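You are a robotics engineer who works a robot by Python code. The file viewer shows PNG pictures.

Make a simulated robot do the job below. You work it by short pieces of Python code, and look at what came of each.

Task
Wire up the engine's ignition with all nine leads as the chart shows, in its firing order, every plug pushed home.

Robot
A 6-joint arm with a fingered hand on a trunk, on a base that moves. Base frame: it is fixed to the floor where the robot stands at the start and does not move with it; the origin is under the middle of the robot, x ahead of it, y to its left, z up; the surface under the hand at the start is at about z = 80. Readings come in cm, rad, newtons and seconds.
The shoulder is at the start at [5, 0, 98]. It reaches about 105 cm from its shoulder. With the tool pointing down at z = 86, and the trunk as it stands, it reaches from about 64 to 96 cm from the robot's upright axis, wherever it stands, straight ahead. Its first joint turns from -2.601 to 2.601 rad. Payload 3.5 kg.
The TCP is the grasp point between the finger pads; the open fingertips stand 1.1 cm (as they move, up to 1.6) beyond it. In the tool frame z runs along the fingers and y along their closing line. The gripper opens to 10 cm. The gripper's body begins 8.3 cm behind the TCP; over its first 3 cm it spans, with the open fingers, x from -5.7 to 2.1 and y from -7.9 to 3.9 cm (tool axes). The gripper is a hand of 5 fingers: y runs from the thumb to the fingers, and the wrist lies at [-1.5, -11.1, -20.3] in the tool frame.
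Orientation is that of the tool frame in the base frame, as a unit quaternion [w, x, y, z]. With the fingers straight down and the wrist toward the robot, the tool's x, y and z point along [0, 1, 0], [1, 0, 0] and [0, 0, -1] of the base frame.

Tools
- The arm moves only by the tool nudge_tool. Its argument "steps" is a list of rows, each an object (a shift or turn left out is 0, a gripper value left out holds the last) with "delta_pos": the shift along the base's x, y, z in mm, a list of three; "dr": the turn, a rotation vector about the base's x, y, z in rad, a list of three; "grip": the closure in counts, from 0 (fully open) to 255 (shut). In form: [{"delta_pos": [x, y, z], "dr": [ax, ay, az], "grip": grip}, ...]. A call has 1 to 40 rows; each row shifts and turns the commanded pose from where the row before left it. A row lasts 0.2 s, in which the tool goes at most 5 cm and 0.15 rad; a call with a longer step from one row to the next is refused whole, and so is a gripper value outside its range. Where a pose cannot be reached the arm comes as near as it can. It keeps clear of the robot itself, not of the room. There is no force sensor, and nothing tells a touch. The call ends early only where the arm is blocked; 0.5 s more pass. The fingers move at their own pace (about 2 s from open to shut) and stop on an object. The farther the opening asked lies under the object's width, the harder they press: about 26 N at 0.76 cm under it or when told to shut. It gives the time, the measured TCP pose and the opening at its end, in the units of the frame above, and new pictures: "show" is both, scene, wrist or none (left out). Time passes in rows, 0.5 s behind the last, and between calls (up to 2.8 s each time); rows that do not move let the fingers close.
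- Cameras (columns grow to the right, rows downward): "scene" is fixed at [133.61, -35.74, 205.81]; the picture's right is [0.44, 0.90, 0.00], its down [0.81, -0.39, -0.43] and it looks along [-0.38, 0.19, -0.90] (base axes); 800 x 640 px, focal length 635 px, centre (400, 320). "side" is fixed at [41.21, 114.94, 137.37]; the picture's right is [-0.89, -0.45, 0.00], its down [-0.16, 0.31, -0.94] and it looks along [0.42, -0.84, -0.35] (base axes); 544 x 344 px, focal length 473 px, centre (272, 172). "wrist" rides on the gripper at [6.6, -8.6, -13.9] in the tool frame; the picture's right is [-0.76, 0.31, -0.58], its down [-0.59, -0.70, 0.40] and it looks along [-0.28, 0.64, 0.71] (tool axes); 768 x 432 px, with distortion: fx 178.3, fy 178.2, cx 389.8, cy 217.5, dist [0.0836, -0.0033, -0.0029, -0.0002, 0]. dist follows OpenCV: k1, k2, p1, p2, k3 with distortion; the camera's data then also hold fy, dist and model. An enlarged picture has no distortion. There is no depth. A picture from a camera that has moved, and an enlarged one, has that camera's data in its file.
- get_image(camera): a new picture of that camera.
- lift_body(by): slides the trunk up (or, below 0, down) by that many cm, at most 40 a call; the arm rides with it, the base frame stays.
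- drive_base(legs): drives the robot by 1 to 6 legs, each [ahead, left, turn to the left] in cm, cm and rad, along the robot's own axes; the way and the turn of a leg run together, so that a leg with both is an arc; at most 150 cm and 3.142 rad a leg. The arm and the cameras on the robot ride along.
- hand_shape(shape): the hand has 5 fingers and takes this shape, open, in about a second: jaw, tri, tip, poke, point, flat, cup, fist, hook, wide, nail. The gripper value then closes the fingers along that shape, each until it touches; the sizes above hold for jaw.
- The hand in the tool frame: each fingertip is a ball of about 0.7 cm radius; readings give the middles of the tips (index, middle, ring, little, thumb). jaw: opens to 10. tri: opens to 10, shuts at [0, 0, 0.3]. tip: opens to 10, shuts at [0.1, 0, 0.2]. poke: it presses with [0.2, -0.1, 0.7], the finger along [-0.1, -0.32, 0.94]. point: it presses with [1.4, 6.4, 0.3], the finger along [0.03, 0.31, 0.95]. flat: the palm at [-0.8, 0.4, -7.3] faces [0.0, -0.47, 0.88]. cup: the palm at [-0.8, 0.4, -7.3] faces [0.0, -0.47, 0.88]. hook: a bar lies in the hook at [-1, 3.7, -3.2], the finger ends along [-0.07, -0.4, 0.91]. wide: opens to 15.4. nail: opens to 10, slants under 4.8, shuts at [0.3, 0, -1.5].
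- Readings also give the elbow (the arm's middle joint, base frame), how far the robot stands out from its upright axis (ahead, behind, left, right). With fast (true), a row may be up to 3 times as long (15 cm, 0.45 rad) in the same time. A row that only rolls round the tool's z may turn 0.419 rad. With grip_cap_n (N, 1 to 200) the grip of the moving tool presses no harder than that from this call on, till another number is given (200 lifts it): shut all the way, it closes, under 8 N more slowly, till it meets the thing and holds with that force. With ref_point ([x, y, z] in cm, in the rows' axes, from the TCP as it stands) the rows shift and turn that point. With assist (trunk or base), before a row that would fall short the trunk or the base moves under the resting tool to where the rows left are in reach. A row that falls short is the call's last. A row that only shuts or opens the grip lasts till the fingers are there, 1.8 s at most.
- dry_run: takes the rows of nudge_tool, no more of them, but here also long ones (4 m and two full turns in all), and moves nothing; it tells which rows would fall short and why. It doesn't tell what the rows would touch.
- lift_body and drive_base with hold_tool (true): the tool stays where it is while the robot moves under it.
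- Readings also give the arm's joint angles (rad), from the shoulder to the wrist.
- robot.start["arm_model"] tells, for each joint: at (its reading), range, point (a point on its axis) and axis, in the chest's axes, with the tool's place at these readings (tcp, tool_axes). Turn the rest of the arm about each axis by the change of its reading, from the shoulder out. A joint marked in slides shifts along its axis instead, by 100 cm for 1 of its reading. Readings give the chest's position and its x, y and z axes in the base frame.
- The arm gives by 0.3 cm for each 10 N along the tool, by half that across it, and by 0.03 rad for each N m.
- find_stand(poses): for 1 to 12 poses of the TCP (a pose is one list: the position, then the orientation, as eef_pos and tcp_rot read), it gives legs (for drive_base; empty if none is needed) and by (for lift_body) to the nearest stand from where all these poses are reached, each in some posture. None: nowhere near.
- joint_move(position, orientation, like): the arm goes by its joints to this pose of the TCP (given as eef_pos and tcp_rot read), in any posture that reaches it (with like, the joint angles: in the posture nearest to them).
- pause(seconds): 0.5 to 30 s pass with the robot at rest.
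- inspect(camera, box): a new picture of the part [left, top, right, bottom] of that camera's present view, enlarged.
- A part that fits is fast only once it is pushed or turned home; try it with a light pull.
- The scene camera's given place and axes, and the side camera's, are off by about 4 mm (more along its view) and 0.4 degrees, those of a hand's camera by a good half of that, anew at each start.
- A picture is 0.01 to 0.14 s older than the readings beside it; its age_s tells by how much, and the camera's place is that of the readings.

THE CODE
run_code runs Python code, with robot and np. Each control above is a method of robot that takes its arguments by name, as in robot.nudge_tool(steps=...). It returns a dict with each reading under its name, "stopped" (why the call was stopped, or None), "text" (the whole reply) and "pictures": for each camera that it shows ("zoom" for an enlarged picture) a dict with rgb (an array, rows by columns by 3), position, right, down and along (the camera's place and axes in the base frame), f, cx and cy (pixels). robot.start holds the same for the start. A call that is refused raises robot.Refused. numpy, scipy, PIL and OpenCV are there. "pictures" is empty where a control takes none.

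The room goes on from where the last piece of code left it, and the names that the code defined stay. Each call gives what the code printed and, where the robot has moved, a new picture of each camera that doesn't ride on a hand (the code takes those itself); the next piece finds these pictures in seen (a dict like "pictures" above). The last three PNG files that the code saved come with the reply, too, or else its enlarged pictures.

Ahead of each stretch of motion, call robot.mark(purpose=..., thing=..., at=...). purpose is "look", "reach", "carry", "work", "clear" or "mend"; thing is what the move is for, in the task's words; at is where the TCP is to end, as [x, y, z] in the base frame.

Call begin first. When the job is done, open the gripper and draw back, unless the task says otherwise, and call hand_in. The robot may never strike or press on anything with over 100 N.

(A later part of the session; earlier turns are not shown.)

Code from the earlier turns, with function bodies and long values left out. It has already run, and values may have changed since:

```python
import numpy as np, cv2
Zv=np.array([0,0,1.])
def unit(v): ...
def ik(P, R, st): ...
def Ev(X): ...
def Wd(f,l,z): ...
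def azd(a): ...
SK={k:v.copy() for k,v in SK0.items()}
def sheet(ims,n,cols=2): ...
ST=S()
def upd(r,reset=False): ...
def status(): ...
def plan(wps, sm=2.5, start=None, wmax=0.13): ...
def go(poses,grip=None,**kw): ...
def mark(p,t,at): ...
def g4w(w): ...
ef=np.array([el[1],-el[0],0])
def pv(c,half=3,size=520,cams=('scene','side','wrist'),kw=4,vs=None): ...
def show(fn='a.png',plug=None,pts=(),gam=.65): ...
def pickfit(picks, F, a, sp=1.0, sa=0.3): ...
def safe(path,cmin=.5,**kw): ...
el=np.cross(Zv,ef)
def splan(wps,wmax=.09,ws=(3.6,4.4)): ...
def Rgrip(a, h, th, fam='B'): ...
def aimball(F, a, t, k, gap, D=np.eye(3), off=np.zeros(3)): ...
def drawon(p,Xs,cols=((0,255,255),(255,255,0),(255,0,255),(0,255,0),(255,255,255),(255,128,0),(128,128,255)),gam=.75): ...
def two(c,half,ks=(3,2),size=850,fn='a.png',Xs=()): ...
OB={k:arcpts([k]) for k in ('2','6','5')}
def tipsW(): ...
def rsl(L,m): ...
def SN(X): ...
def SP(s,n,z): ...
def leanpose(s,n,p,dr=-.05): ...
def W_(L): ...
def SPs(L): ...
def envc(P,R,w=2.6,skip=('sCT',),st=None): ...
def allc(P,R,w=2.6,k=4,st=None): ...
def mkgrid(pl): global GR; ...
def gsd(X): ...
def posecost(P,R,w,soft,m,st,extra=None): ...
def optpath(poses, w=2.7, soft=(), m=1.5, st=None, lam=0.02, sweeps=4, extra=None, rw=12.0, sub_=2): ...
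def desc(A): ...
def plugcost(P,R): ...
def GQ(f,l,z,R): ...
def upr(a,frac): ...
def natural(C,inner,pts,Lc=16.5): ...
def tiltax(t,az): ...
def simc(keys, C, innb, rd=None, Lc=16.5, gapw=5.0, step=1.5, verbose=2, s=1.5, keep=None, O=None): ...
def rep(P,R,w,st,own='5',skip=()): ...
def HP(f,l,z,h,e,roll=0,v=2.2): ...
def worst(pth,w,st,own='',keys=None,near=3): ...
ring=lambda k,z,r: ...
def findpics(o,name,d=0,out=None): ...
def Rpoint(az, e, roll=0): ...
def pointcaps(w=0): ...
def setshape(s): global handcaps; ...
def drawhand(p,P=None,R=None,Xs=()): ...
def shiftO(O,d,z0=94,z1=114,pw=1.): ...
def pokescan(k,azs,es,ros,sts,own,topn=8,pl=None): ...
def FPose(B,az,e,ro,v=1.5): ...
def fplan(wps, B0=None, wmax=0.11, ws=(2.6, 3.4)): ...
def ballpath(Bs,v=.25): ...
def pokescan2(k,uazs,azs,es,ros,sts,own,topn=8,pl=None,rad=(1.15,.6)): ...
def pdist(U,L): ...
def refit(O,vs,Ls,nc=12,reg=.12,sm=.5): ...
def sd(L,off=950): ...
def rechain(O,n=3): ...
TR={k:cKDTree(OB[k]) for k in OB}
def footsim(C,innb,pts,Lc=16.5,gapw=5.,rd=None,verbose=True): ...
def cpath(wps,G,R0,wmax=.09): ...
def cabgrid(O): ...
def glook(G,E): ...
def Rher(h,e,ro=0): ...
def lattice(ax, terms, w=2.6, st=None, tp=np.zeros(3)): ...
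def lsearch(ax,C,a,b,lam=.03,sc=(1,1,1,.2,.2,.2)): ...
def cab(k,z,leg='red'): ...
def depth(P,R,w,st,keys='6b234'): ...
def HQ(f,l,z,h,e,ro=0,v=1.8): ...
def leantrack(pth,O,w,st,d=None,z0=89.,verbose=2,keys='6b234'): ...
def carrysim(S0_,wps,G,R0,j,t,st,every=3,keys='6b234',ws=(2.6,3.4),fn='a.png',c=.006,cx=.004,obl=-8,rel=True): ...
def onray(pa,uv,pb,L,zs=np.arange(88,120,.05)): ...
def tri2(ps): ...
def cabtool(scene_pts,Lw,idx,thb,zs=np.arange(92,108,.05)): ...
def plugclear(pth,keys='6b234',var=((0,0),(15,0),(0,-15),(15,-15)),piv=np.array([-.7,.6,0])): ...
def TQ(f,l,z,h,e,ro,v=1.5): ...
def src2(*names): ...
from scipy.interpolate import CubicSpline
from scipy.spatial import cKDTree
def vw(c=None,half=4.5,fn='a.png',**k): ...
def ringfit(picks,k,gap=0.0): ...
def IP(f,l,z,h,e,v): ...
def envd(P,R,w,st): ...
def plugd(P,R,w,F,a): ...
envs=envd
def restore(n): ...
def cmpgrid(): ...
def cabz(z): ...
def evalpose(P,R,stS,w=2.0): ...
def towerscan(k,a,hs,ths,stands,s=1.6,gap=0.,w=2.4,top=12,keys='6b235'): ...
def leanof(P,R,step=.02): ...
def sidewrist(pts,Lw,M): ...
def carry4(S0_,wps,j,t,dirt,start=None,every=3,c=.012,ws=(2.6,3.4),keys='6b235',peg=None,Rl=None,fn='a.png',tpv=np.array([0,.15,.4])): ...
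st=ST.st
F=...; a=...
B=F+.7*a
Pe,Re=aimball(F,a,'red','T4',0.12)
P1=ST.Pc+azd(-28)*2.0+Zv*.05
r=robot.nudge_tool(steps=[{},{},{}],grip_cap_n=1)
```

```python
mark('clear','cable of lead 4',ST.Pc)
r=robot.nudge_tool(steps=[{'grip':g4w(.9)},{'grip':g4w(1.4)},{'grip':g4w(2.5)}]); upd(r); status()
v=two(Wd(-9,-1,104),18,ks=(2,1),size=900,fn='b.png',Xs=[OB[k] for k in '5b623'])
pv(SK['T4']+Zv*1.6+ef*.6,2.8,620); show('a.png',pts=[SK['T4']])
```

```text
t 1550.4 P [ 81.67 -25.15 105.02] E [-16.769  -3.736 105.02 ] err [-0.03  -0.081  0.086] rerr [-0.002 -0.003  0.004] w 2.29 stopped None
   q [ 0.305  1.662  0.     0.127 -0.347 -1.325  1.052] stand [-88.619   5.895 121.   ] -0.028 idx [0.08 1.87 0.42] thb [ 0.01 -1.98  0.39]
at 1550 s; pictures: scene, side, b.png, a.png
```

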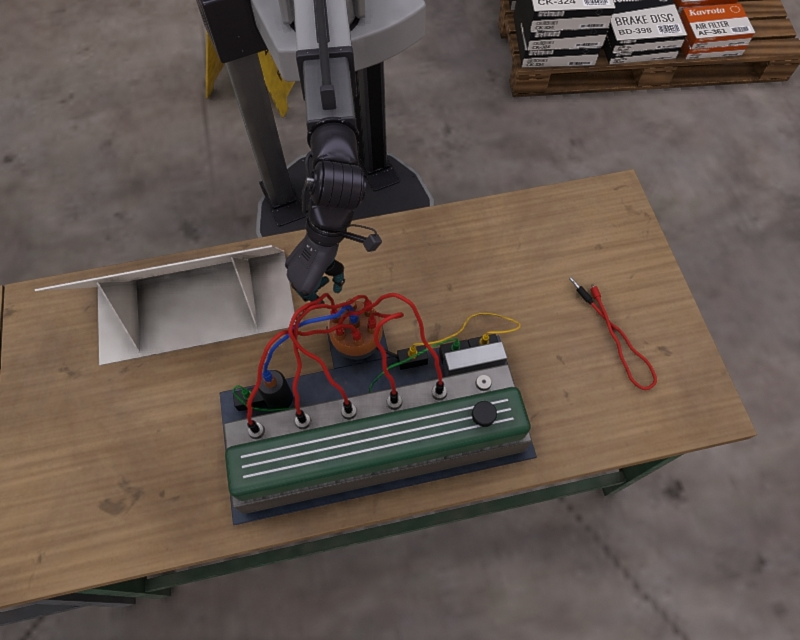

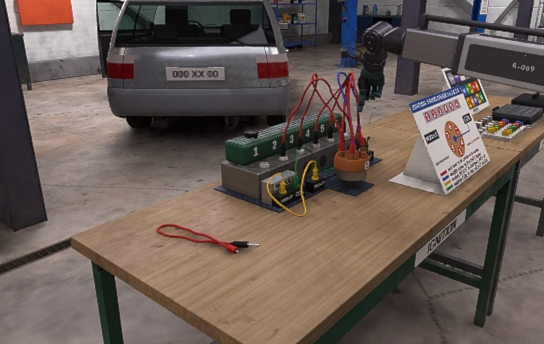

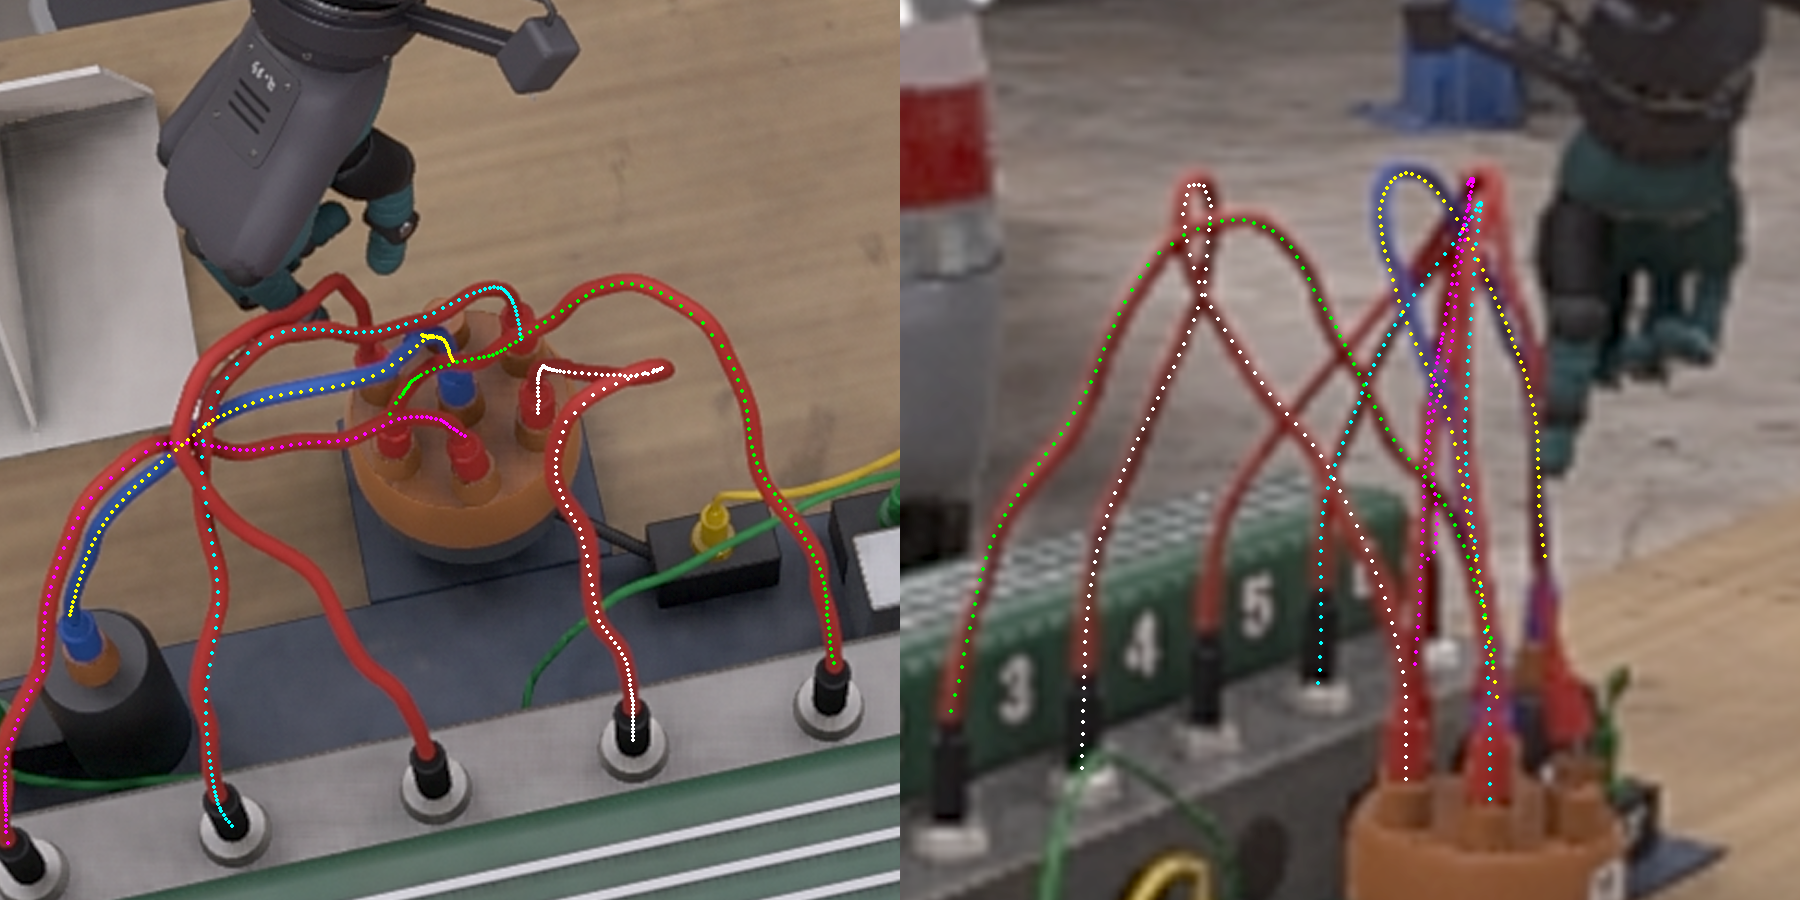

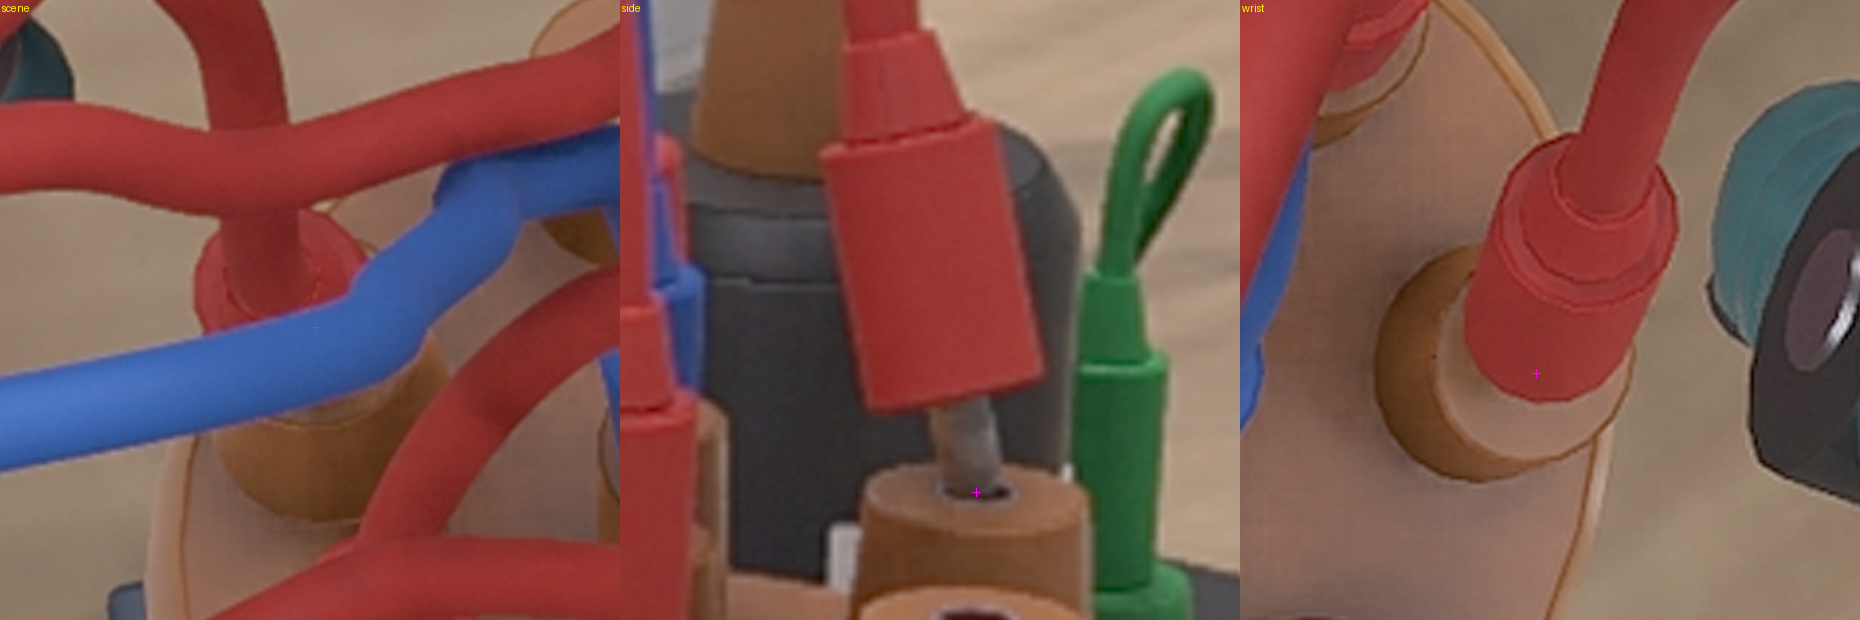

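```python
F4,a4=pickfit([(-2.35,282,292),(-3.3,263,275),(-2.35,906,136),(0,957,394),(.7,971,466),(-2.35,1588,222),(0,1550,318),(-3.3,1610,165),(-3.3,889,36)],SK['T4']+Zv*.9+ef*.25,unit(-Zv-ef*.35)); B=F4+.7*a4
print(np.round(Ev(B)-Ev(SK['T4']),2),'tilt %.0f az %.0f'%(np.degrees(np.arccos(-a4[2])),np.degrees(np.arctan2(-a4@el,-a4@ef))))
ctrl=np.array([SK['C4'],SK['C4']+Zv*4.5,Wd(-1,-5,99),Wd(-4,-7,105),Wd(-6.5,-9,110.5),Wd(-9.5,-9.5,114),Wd(-12.5,-7.5,111.5),Wd(-15.3,-4.5,106.5),Wd(-16.6,-3.8,100.5),F4-a4*3.3,F4])
s_=np.r_[0,np.cumsum(np.linalg.norm(np.diff(ctrl,axis=0),axis=1))]; O=CubicSpline(s_,ctrl)(np.linspace(0,s_[-1],len(OB['4'])))
sc4=[(437,790),(428,752),(405,700),(365,650),(335,580),(305,545),(255,510),(205,470),(183,425),(192,375),(225,335),(270,315),(310,295),(335,282),(358,300),(368,330),(372,355),(378,370)]
sd4=sd([(1207,735),(1207,630),(1213,560),(1230,495),(1275,440),(1330,375),(1390,300),(1440,235),(1470,180),(1490,178),(1500,230),(1520,300),(1540,370),(1542,460),(1540,560),(1550,640),(1575,730)],900)
for _ in range(3): O=refit(O,v,[sc4,sd4],reg=.06)
OB['4']=O; TR['4']=cKDTree(O); print('len',np.linalg.norm(np.diff(O,axis=0),axis=1).sum()); print(np.round(Ev(O[::6]),1)); print(worst([(ST.Pc,ST.Rc)],2.4,st,keys='4'))
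sheet([drawon(p,[O]) for p in v],'b.png',2)
pv(ST.Pc,4,620); show('a.png',pts=list(O))
```

```text
resid [0.1, 0.09, 0.01, 0.04, 0.02, 0.05, 0.05, 0.15, 0.05]
[[ 0.17 -0.13  0.17]] tilt 19 az -10
len 54.07060165763698
[[ -0.   -4.4  89.9]
 [ -0.1  -4.3  92.9]
 [ -0.1  -4.3  96.1]
 [ -0.4  -4.7  99. ]
 [ -1.4  -5.4 101.6]
 [ -3.1  -6.1 104. ]
 [ -4.6  -6.9 106.2]
 [ -5.7  -8.2 108.3]
 [ -6.8  -9.9 110.8]
 [ -8.5 -10.2 113.5]
 [-10.5  -8.6 113.8]
 [-12.4  -5.9 112.4]
 [-14.1  -5.  109.8]
 [-15.5  -4.2 107.3]
 [-16.3  -3.6 104.5]
 [-16.5  -3.4 101.3]
 [-17.   -3.4  98.3]
 [-17.9  -3.4  95.4]]
{'4': (0.5, 'idx', 0)}
at 1550 s; pictures: b.png, a.png
```

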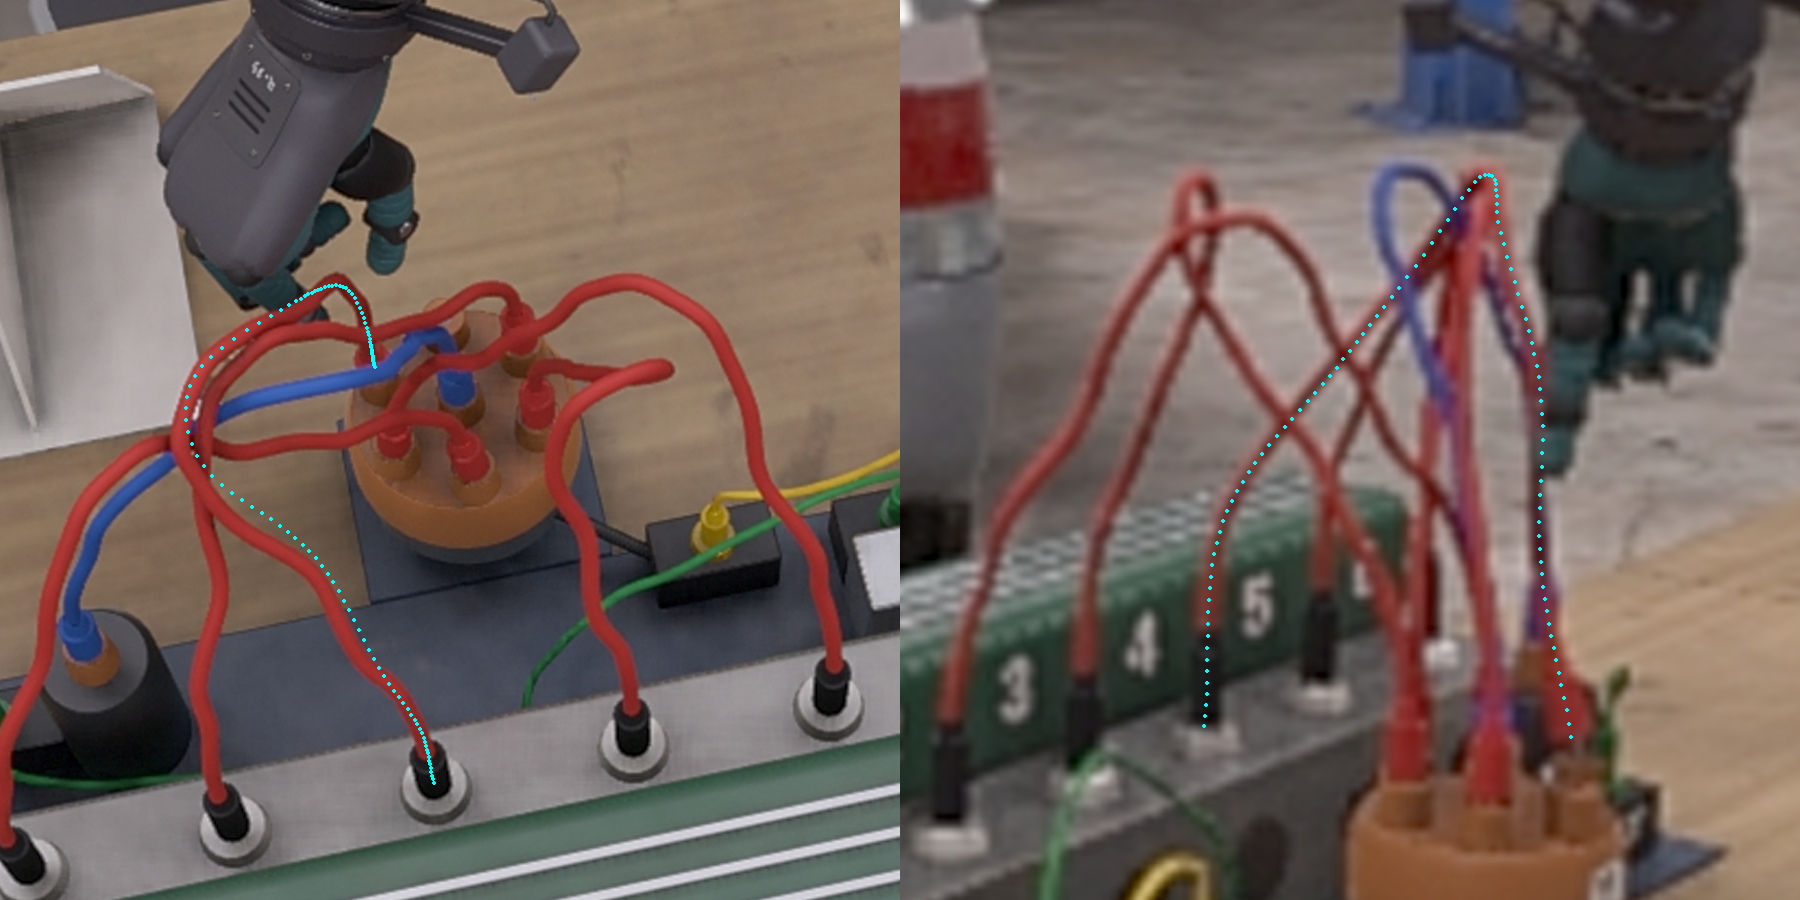

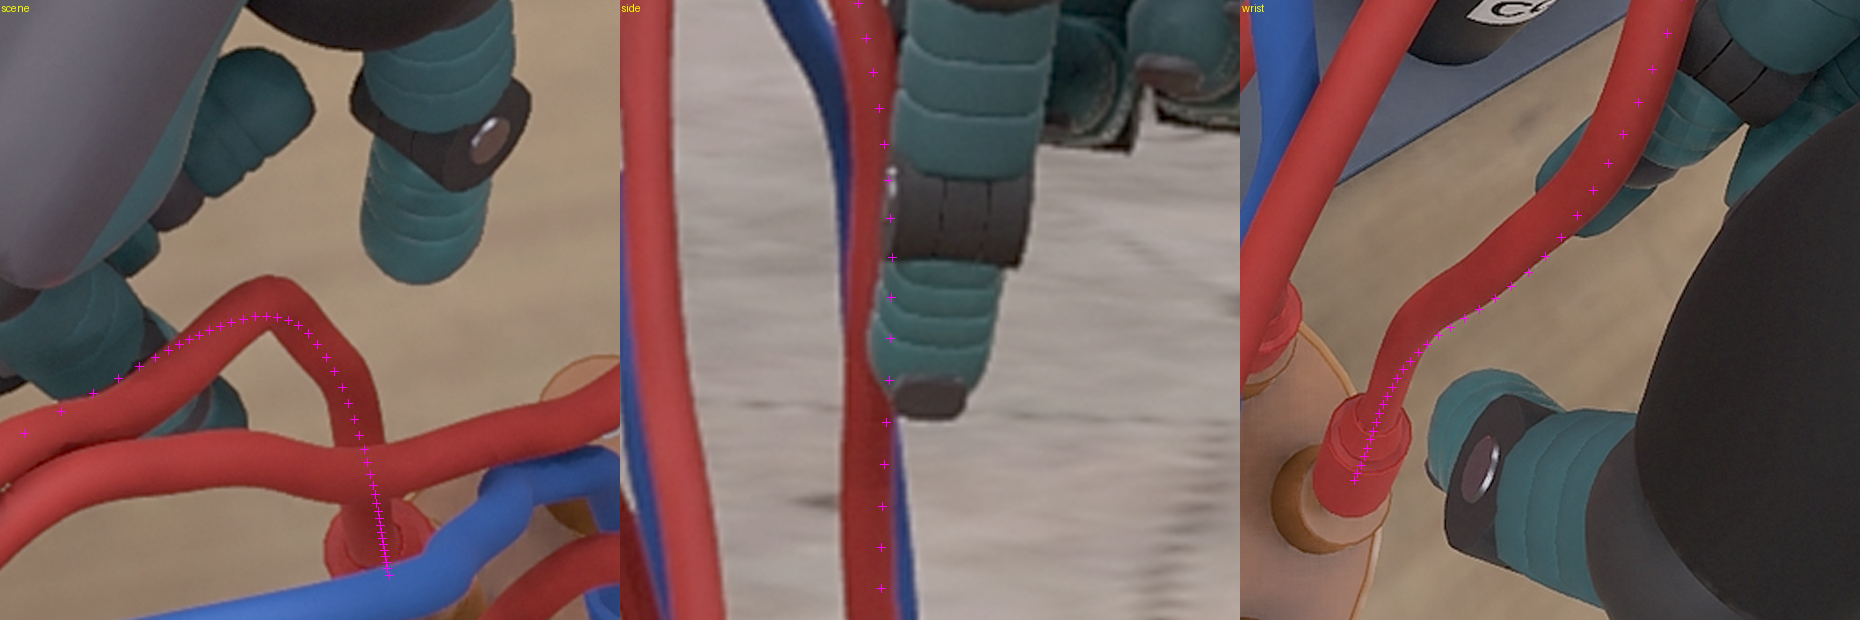

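```python
status()
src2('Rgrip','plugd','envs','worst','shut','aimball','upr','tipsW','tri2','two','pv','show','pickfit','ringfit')
print(F4,a4,Ev(F4))
```

```text
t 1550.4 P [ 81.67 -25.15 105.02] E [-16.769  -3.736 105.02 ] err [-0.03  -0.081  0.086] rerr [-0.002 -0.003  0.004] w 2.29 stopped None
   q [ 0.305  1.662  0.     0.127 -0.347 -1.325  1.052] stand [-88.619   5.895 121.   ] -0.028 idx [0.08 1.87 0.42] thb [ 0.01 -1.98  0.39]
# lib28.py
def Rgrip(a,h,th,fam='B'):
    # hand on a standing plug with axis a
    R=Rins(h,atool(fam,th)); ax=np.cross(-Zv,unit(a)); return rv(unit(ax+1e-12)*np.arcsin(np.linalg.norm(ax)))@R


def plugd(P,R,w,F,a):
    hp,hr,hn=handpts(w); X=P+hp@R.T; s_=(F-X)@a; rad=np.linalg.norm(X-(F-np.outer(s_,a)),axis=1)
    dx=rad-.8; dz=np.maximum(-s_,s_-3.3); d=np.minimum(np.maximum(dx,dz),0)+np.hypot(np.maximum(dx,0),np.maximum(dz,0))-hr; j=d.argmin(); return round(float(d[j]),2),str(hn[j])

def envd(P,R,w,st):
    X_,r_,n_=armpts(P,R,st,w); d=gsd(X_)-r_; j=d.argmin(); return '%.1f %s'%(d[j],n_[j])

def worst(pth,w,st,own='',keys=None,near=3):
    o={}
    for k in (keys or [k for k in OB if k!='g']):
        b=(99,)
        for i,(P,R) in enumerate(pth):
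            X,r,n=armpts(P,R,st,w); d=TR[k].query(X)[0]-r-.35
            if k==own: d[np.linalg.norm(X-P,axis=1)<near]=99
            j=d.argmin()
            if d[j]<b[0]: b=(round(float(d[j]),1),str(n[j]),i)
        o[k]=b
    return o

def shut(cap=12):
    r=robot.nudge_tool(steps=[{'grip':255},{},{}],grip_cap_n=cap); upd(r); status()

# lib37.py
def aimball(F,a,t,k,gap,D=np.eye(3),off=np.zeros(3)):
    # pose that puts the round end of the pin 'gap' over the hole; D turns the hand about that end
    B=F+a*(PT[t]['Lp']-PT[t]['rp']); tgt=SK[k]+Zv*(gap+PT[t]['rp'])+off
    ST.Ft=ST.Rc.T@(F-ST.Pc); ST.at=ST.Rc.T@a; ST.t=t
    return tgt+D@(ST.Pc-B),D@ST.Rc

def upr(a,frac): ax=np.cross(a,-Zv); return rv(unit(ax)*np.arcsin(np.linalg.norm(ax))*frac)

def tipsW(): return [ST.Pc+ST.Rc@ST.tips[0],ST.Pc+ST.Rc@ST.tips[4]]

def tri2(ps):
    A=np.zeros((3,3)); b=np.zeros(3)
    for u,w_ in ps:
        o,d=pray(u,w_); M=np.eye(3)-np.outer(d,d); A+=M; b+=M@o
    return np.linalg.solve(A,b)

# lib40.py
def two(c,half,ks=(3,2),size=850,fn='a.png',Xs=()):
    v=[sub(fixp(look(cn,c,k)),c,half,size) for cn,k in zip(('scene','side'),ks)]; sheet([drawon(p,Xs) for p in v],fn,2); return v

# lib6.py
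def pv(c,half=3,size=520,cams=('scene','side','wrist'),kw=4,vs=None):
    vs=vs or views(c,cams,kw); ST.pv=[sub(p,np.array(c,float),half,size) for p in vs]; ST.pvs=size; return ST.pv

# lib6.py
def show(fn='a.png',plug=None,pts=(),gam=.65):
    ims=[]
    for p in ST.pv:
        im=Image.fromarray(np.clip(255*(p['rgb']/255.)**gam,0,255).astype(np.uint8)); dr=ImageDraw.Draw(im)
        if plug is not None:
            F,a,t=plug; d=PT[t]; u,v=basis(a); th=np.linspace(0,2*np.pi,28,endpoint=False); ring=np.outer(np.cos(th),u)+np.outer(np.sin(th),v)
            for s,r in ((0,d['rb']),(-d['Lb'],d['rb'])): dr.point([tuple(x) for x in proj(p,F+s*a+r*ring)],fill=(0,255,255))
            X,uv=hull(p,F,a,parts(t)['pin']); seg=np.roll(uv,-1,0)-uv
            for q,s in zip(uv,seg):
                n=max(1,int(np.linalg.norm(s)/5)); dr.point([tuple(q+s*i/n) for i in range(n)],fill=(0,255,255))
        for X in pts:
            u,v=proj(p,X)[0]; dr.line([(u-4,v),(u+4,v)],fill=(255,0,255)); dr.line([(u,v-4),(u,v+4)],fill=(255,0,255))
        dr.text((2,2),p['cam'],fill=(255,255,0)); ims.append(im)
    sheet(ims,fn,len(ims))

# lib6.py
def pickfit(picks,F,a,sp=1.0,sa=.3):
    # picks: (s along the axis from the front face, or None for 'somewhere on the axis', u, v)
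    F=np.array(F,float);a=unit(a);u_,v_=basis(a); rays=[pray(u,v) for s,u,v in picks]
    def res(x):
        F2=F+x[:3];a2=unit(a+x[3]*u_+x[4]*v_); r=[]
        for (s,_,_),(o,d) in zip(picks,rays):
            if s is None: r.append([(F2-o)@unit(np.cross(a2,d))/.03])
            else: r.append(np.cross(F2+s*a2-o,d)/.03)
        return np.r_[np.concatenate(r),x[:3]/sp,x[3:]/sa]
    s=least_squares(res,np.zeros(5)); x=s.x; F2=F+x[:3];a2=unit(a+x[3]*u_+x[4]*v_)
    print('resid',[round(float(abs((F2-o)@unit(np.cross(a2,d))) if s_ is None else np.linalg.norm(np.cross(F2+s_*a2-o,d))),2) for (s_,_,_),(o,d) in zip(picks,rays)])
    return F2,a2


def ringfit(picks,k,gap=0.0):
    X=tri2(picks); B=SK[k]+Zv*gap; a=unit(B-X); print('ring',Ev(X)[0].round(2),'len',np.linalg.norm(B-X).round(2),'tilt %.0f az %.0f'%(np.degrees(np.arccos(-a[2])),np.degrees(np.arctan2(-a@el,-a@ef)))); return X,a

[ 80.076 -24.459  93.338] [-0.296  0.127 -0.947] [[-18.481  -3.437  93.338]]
at 1550 s; pictures: none, as the robot has not moved
```

```python
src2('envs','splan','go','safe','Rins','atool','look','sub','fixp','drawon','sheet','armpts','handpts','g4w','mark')
c=SK['T4']+Zv*2.5
v=two(c,4,(6,6),800,'a.png',[F4-a4*s for s in (0,1,2.35,3.3)])
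v2=two(SK['T4']+Zv*10,14,(3,2),800,'b.png')
```

```text
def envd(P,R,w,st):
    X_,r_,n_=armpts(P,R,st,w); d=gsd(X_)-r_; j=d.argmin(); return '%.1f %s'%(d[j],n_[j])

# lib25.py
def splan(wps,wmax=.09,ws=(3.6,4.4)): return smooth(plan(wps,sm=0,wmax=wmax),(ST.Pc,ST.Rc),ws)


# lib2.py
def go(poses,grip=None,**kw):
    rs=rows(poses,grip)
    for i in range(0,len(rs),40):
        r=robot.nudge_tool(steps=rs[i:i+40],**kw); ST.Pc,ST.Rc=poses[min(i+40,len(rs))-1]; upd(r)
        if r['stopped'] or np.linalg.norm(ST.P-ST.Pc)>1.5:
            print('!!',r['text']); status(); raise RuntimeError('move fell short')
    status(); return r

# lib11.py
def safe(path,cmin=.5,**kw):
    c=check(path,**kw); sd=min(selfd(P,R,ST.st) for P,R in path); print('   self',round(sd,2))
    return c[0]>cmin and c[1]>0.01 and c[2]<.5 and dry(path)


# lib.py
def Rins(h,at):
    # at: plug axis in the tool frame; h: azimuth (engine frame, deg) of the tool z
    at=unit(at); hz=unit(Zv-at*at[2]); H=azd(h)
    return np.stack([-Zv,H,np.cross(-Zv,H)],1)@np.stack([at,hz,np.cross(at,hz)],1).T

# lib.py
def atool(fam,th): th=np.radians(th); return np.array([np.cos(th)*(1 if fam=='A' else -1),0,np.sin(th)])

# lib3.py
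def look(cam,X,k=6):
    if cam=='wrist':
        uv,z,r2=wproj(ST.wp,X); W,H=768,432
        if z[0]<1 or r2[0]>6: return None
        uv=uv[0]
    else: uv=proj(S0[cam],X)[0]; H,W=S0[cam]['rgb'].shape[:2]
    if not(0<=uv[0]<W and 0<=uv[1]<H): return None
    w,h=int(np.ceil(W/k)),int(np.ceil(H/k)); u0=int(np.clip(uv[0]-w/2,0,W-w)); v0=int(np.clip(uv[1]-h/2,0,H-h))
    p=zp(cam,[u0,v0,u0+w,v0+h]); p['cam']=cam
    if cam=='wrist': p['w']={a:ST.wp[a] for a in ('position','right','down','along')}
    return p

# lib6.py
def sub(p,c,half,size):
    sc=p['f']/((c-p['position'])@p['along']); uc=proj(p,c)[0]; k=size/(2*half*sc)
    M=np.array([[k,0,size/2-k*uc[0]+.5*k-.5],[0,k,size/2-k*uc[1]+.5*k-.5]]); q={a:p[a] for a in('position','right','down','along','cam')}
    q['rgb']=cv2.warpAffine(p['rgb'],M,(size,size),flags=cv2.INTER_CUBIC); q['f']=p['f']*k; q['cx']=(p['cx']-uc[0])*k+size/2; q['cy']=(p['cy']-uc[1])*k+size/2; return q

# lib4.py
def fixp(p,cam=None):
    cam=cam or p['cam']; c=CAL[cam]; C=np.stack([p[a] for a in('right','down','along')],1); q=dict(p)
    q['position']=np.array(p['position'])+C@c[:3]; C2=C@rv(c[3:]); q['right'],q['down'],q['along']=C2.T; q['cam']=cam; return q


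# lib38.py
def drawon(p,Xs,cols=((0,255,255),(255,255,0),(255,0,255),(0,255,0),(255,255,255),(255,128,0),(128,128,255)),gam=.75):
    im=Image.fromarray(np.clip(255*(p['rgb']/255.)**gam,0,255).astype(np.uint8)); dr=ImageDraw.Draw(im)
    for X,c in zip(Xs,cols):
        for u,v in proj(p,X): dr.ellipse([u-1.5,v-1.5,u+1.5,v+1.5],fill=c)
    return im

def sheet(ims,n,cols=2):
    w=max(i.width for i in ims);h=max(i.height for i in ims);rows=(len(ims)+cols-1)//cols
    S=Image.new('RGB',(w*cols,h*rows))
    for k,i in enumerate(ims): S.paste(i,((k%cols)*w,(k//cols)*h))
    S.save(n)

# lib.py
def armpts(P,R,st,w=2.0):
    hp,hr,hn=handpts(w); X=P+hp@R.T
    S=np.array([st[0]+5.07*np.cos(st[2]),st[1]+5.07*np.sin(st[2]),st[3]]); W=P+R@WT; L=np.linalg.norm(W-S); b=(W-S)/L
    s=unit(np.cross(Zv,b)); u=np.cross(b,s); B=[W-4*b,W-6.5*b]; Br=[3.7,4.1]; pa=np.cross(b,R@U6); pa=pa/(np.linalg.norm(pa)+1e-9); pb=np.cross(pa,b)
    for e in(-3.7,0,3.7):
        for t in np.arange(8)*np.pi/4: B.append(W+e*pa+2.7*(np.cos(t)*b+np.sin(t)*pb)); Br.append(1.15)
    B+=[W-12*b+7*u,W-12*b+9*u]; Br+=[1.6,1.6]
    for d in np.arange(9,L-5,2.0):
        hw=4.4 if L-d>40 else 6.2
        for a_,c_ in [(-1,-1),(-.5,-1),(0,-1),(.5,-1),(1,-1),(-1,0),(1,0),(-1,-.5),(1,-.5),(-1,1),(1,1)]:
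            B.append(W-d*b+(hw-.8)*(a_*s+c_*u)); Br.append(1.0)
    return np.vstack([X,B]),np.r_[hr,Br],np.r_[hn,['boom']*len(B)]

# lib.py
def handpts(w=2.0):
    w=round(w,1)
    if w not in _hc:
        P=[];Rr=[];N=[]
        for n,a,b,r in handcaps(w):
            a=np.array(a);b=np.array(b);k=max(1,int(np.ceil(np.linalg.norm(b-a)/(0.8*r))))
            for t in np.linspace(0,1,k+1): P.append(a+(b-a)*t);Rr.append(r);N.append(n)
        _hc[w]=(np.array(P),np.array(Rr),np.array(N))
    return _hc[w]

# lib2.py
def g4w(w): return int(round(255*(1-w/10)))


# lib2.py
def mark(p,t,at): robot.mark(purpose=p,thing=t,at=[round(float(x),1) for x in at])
at 1550 s; pictures: a.png, b.png
```

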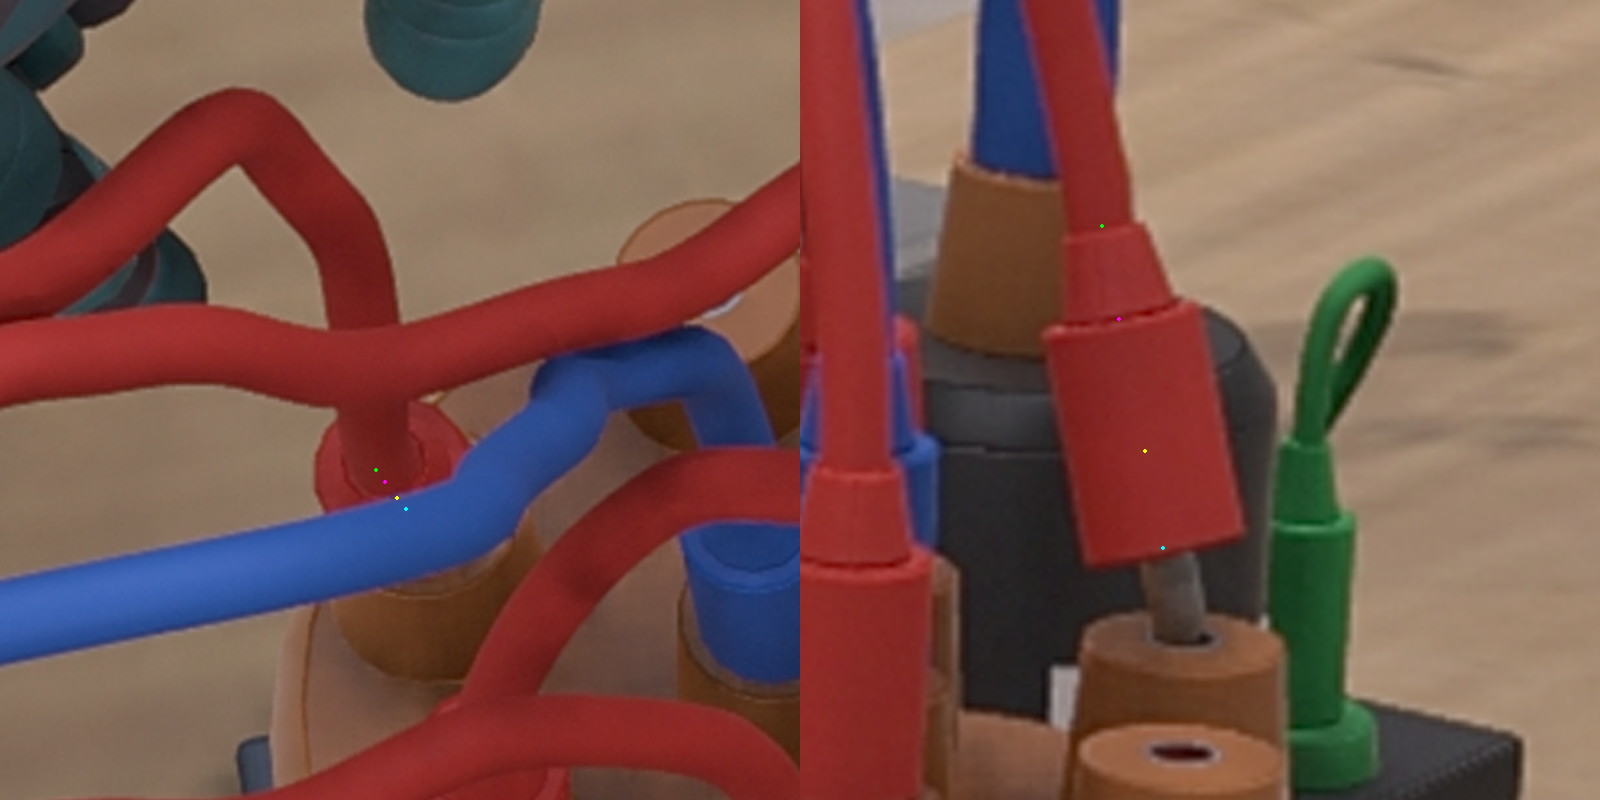

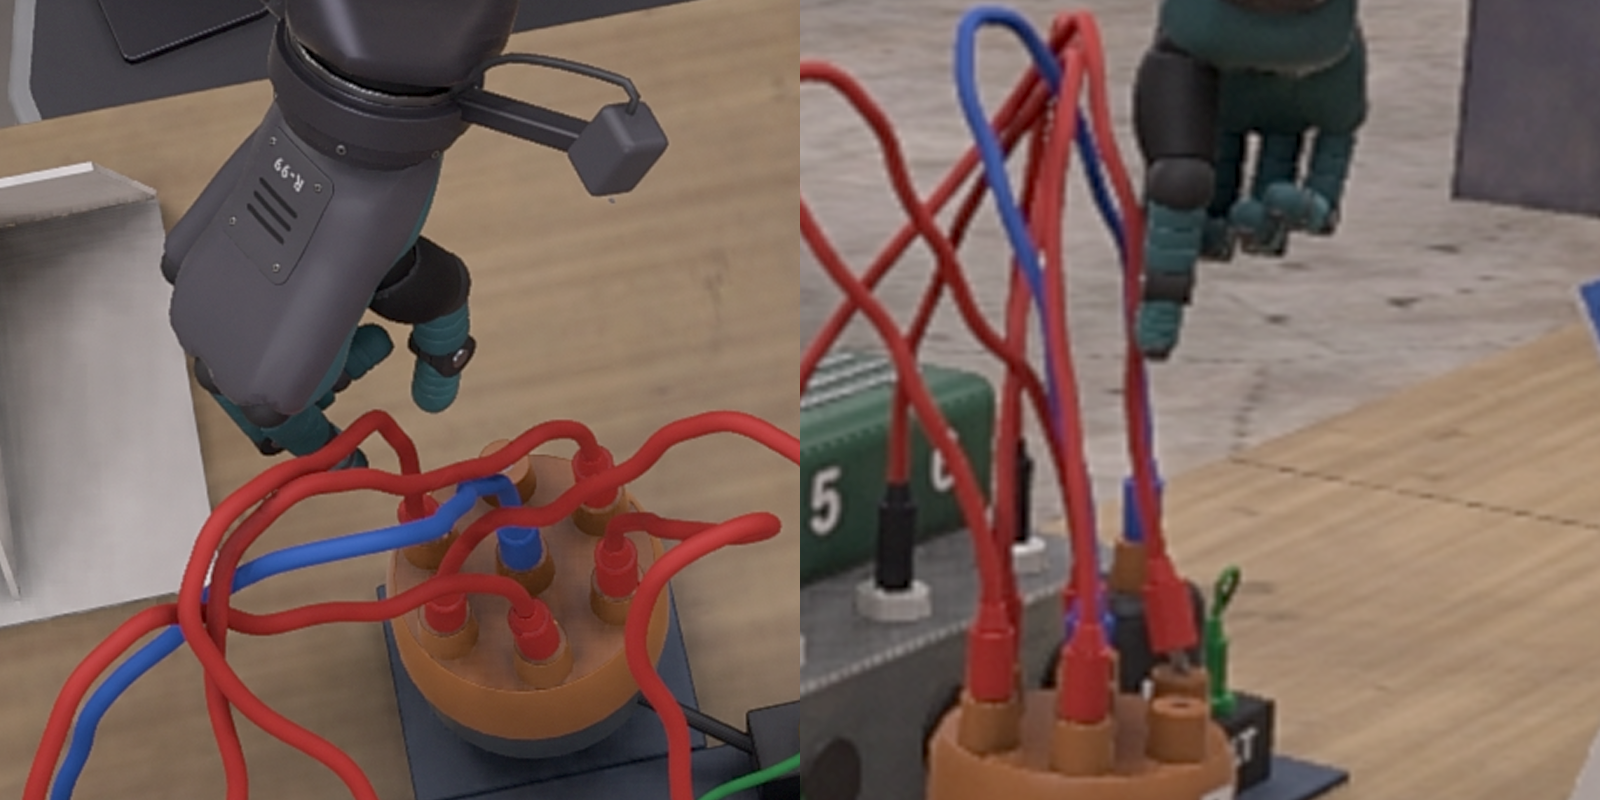

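```python
st=ST.st
def gpose(F,a,h,th,s=1.6,tp=(0.1,0.04,0.5)):
    R=Rgrip(a,h,th); return F-a*s-R@np.array(tp),R
for th in (58,64,70):
  for h in (0,10,20,30,40):
    P,R=gpose(F4,a4,h,th); P2,R2=gpose(SK['T4'],-Zv,h,th)
    q=ik(P,R,st) if True else None
    w1=worst([(P,R)],2.5,st,keys=['4','5','b','2','6']); w2=worst([(P2,R2)],1.5,st,keys=['5','b','2','6'])
    print(th,h,'env',envs(P,R,2.5,st),'|',envs(P2,R2,1.5,st),'plug',plugd(P,R,2.5,F4,a4),{k:x[:2] for k,x in w1.items() if x[0]<1.5},{k:x[:2] for k,x in w2.items() if x[0]<1.5})
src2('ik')
print(ik(P,R,st))
```

```text
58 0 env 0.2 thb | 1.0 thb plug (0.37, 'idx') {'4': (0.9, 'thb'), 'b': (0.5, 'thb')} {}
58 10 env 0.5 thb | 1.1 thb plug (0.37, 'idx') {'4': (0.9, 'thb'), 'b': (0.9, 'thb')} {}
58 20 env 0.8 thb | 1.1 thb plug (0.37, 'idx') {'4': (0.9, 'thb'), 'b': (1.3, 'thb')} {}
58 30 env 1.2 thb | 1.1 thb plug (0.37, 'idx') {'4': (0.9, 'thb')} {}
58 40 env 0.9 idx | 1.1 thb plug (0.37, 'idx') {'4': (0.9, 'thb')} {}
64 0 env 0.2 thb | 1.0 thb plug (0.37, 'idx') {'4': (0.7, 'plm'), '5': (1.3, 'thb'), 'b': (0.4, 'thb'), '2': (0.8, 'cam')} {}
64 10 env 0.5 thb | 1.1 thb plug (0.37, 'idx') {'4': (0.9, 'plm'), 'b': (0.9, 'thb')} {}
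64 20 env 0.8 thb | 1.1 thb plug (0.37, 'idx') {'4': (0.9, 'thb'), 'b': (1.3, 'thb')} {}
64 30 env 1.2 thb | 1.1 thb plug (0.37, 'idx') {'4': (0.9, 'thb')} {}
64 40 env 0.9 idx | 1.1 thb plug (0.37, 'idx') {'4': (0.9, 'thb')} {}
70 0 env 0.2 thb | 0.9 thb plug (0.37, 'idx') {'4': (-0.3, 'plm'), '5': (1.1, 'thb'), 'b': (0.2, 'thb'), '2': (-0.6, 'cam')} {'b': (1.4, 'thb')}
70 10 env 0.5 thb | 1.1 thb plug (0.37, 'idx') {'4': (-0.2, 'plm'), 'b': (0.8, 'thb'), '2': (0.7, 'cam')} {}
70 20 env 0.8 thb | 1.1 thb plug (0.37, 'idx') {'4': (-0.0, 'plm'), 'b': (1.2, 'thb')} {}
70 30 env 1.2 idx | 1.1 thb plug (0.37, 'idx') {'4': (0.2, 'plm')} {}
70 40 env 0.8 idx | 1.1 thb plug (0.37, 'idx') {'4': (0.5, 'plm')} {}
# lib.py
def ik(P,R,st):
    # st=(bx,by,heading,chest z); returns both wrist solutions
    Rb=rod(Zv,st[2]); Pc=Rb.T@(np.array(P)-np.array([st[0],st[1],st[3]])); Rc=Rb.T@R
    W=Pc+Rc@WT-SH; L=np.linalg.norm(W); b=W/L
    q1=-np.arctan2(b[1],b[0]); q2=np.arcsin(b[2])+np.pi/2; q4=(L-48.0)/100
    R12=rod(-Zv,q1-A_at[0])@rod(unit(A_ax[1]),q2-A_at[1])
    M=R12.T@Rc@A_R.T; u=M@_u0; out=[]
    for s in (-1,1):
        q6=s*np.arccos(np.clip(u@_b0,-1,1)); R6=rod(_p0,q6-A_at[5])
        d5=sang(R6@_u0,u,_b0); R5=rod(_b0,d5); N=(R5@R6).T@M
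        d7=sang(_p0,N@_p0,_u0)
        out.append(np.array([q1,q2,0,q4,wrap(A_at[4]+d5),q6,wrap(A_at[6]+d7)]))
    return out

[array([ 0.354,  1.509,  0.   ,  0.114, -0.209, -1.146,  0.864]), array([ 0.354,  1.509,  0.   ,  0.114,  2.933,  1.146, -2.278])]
at 1550 s; pictures: none, as the robot has not moved
```

```python
P,R=gpose(F4,a4,28,60)
print(Ev(P),np.degrees(np.arcsin(-R[2,2])))
Pm=P-a4*5.0-R[:,0]*0.9
Pn=P-a4*2.2-R[:,0]*0.4
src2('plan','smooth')
for dx in (0.0,):
    pth=splan([(Pm,R,2.5),(Pn,R,1.2),(P,R,0.7)]) if False else None
print(Ev(Pm),Ev(Pn),Ev(ST.Pc))
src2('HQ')
```

```text
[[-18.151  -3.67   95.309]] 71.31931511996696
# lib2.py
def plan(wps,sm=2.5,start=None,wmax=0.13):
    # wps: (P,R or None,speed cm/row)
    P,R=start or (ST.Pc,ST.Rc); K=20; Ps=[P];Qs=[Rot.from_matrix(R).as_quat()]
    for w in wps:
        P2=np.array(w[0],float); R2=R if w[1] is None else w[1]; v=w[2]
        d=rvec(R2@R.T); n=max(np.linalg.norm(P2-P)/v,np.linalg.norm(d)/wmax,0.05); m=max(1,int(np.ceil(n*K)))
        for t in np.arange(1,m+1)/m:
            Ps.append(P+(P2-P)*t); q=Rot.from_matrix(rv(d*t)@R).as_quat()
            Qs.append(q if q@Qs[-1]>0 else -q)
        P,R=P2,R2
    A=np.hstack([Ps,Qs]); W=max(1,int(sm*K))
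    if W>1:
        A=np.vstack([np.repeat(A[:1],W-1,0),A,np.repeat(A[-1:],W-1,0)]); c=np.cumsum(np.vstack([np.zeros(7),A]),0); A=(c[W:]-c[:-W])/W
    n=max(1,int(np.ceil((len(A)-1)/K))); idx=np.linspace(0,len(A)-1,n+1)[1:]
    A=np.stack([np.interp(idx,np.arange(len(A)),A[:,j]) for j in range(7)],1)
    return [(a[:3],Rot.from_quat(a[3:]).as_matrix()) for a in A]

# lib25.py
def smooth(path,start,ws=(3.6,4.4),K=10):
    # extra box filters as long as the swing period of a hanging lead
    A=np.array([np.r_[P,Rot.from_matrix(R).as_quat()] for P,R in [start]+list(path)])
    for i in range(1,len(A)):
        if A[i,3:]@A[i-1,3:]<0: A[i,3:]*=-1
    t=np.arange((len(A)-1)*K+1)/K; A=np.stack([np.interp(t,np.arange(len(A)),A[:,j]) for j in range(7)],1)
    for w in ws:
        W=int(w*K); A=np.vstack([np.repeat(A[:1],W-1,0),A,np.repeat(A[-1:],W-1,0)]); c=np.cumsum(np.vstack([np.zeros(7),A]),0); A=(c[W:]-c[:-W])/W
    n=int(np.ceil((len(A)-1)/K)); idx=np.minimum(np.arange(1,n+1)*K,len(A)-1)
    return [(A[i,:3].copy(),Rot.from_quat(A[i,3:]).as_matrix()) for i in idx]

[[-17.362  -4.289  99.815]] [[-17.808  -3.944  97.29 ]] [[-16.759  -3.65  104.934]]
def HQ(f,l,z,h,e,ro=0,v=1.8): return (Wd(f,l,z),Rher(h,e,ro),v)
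at 1550 s; pictures: none, as the robot has not moved
```

```python
Pk=Wd(-17.3,-3.9,103.5)
pth=plan([(Pk,R,1.2),(P-a4*4.5-R[:,0]*0.5,R,1.6),(P-a4*1.5-R[:,0]*0.15,R,1.0),(P,R,0.6)],sm=2.5,wmax=.07)
print(len(pth),worst(pth,2.6,st,keys=['4','5','b','2','6']))
for Pq,Rq in pth: print(Ev(Pq)[0].round(2),plugd(Pq,Rq,2.6,F4,a4),envs(Pq,Rq,2.6,st),worst([(Pq,Rq)],2.6,st,keys=['4']))
print(safe(pth,0.3,w=2.6))
```

```text
13 {'4': (0.6, 'idx', 0), '5': (1.9, 'plm', 0), 'b': (1.5, 'thb', 10), '2': (1.9, 'idx', 8), '6': (4.1, 'idx', 0)}
[-16.8   -3.67 104.81] (7.26, 'idx') 7.7 lit {'4': (0.6, 'idx', 0)}
[-16.94  -3.73 104.46] (6.9, 'idx') 7.2 lit {'4': (0.8, 'idx', 0)}
[-17.13  -3.83 103.84] (6.26, 'idx') 6.5 lit {'4': (0.9, 'idx', 0)}
[-17.23  -3.92 102.84] (5.3, 'idx') 5.9 lit {'4': (1.1, 'idx', 0)}
[-17.23  -4.   101.48] (4.03, 'idx') 4.7 idx {'4': (1.0, 'thb', 0)}
[-17.23  -4.05 100.05] (2.75, 'idx') 3.5 idx {'4': (0.8, 'thb', 0)}
[-17.33  -4.03  98.85] (1.72, 'idx') 2.5 idx {'4': (0.7, 'thb', 0)}
[-17.53  -3.94  97.87] (0.92, 'idx') 1.9 idx {'4': (0.7, 'thb', 0)}
[-17.73  -3.85  97.01] (0.47, 'idx') 1.6 idx {'4': (0.8, 'thb', 0)}
[-17.91  -3.77  96.3 ] (0.43, 'idx') 1.4 idx {'4': (0.8, 'thb', 0)}
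[-18.04  -3.72  95.75] (0.43, 'idx') 1.2 thb {'4': (0.9, 'thb', 0)}
[-18.12  -3.68  95.42] (0.42, 'idx') 1.1 thb {'4': (0.9, 'thb', 0)}
[-18.15  -3.67  95.31] (0.42, 'idx') 1.1 thb {'4': (0.9, 'thb', 0)}
rows 13 clear (1.1, 'pTC', 'thb', 12) qmargin (np.float64(0.451), 12, array([ 0.34,  1.49,  0.  ,  0.09, -0.29, -1.06,  1.18])) jump 0.05 qend [ 0.34  1.49  0.    0.09 -0.29 -1.06  1.18]
   self 6.53
True
at 1550 s; pictures: scene, side
```

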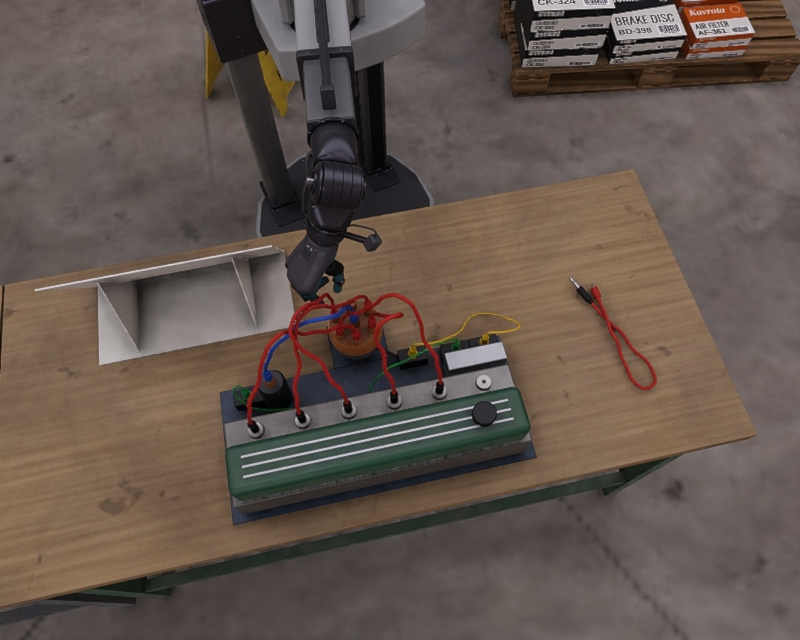

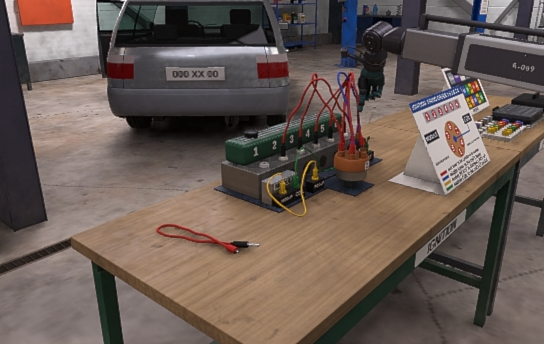

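```python
Pg,Rg=P.copy(),R.copy()
pth=plan([(Pk,Rg,1.2),(Pg-a4*4.5-Rg[:,0]*0.5,Rg,1.6),(Pg-a4*2.4-Rg[:,0]*0.2,Rg,1.0)],sm=2.5,wmax=.07)
mark('reach','red plug of lead 4',Pg)
go(pth,grip=g4w(2.7),grip_cap_n=10)
c=SK['T4']+Zv*4
v=two(c,4.5,(6,6),800,'a.png',[tipsW(),[F4-a4*s for s in (0,2.35,3.3)]])
wv=pv(c,4,800,cams=('wrist',)); show('b.png',(F4,a4,'red'),tipsW())
```

```text
t 1552.6 P [ 80.78 -25.06  97.49] E [-17.655  -3.857  97.49 ] err [-0.081  0.041 -0.04 ] rerr [-0.002 -0.002  0.   ] w 2.53 stopped None
   q [ 0.339  1.525  0.     0.094 -0.284 -1.096  1.162] stand [-88.619   5.895 121.   ] -0.028 idx [0.01 2.   0.41] thb [ 0.05 -2.06  0.3 ]
at 1553 s; pictures: scene, side, a.png, b.png
```

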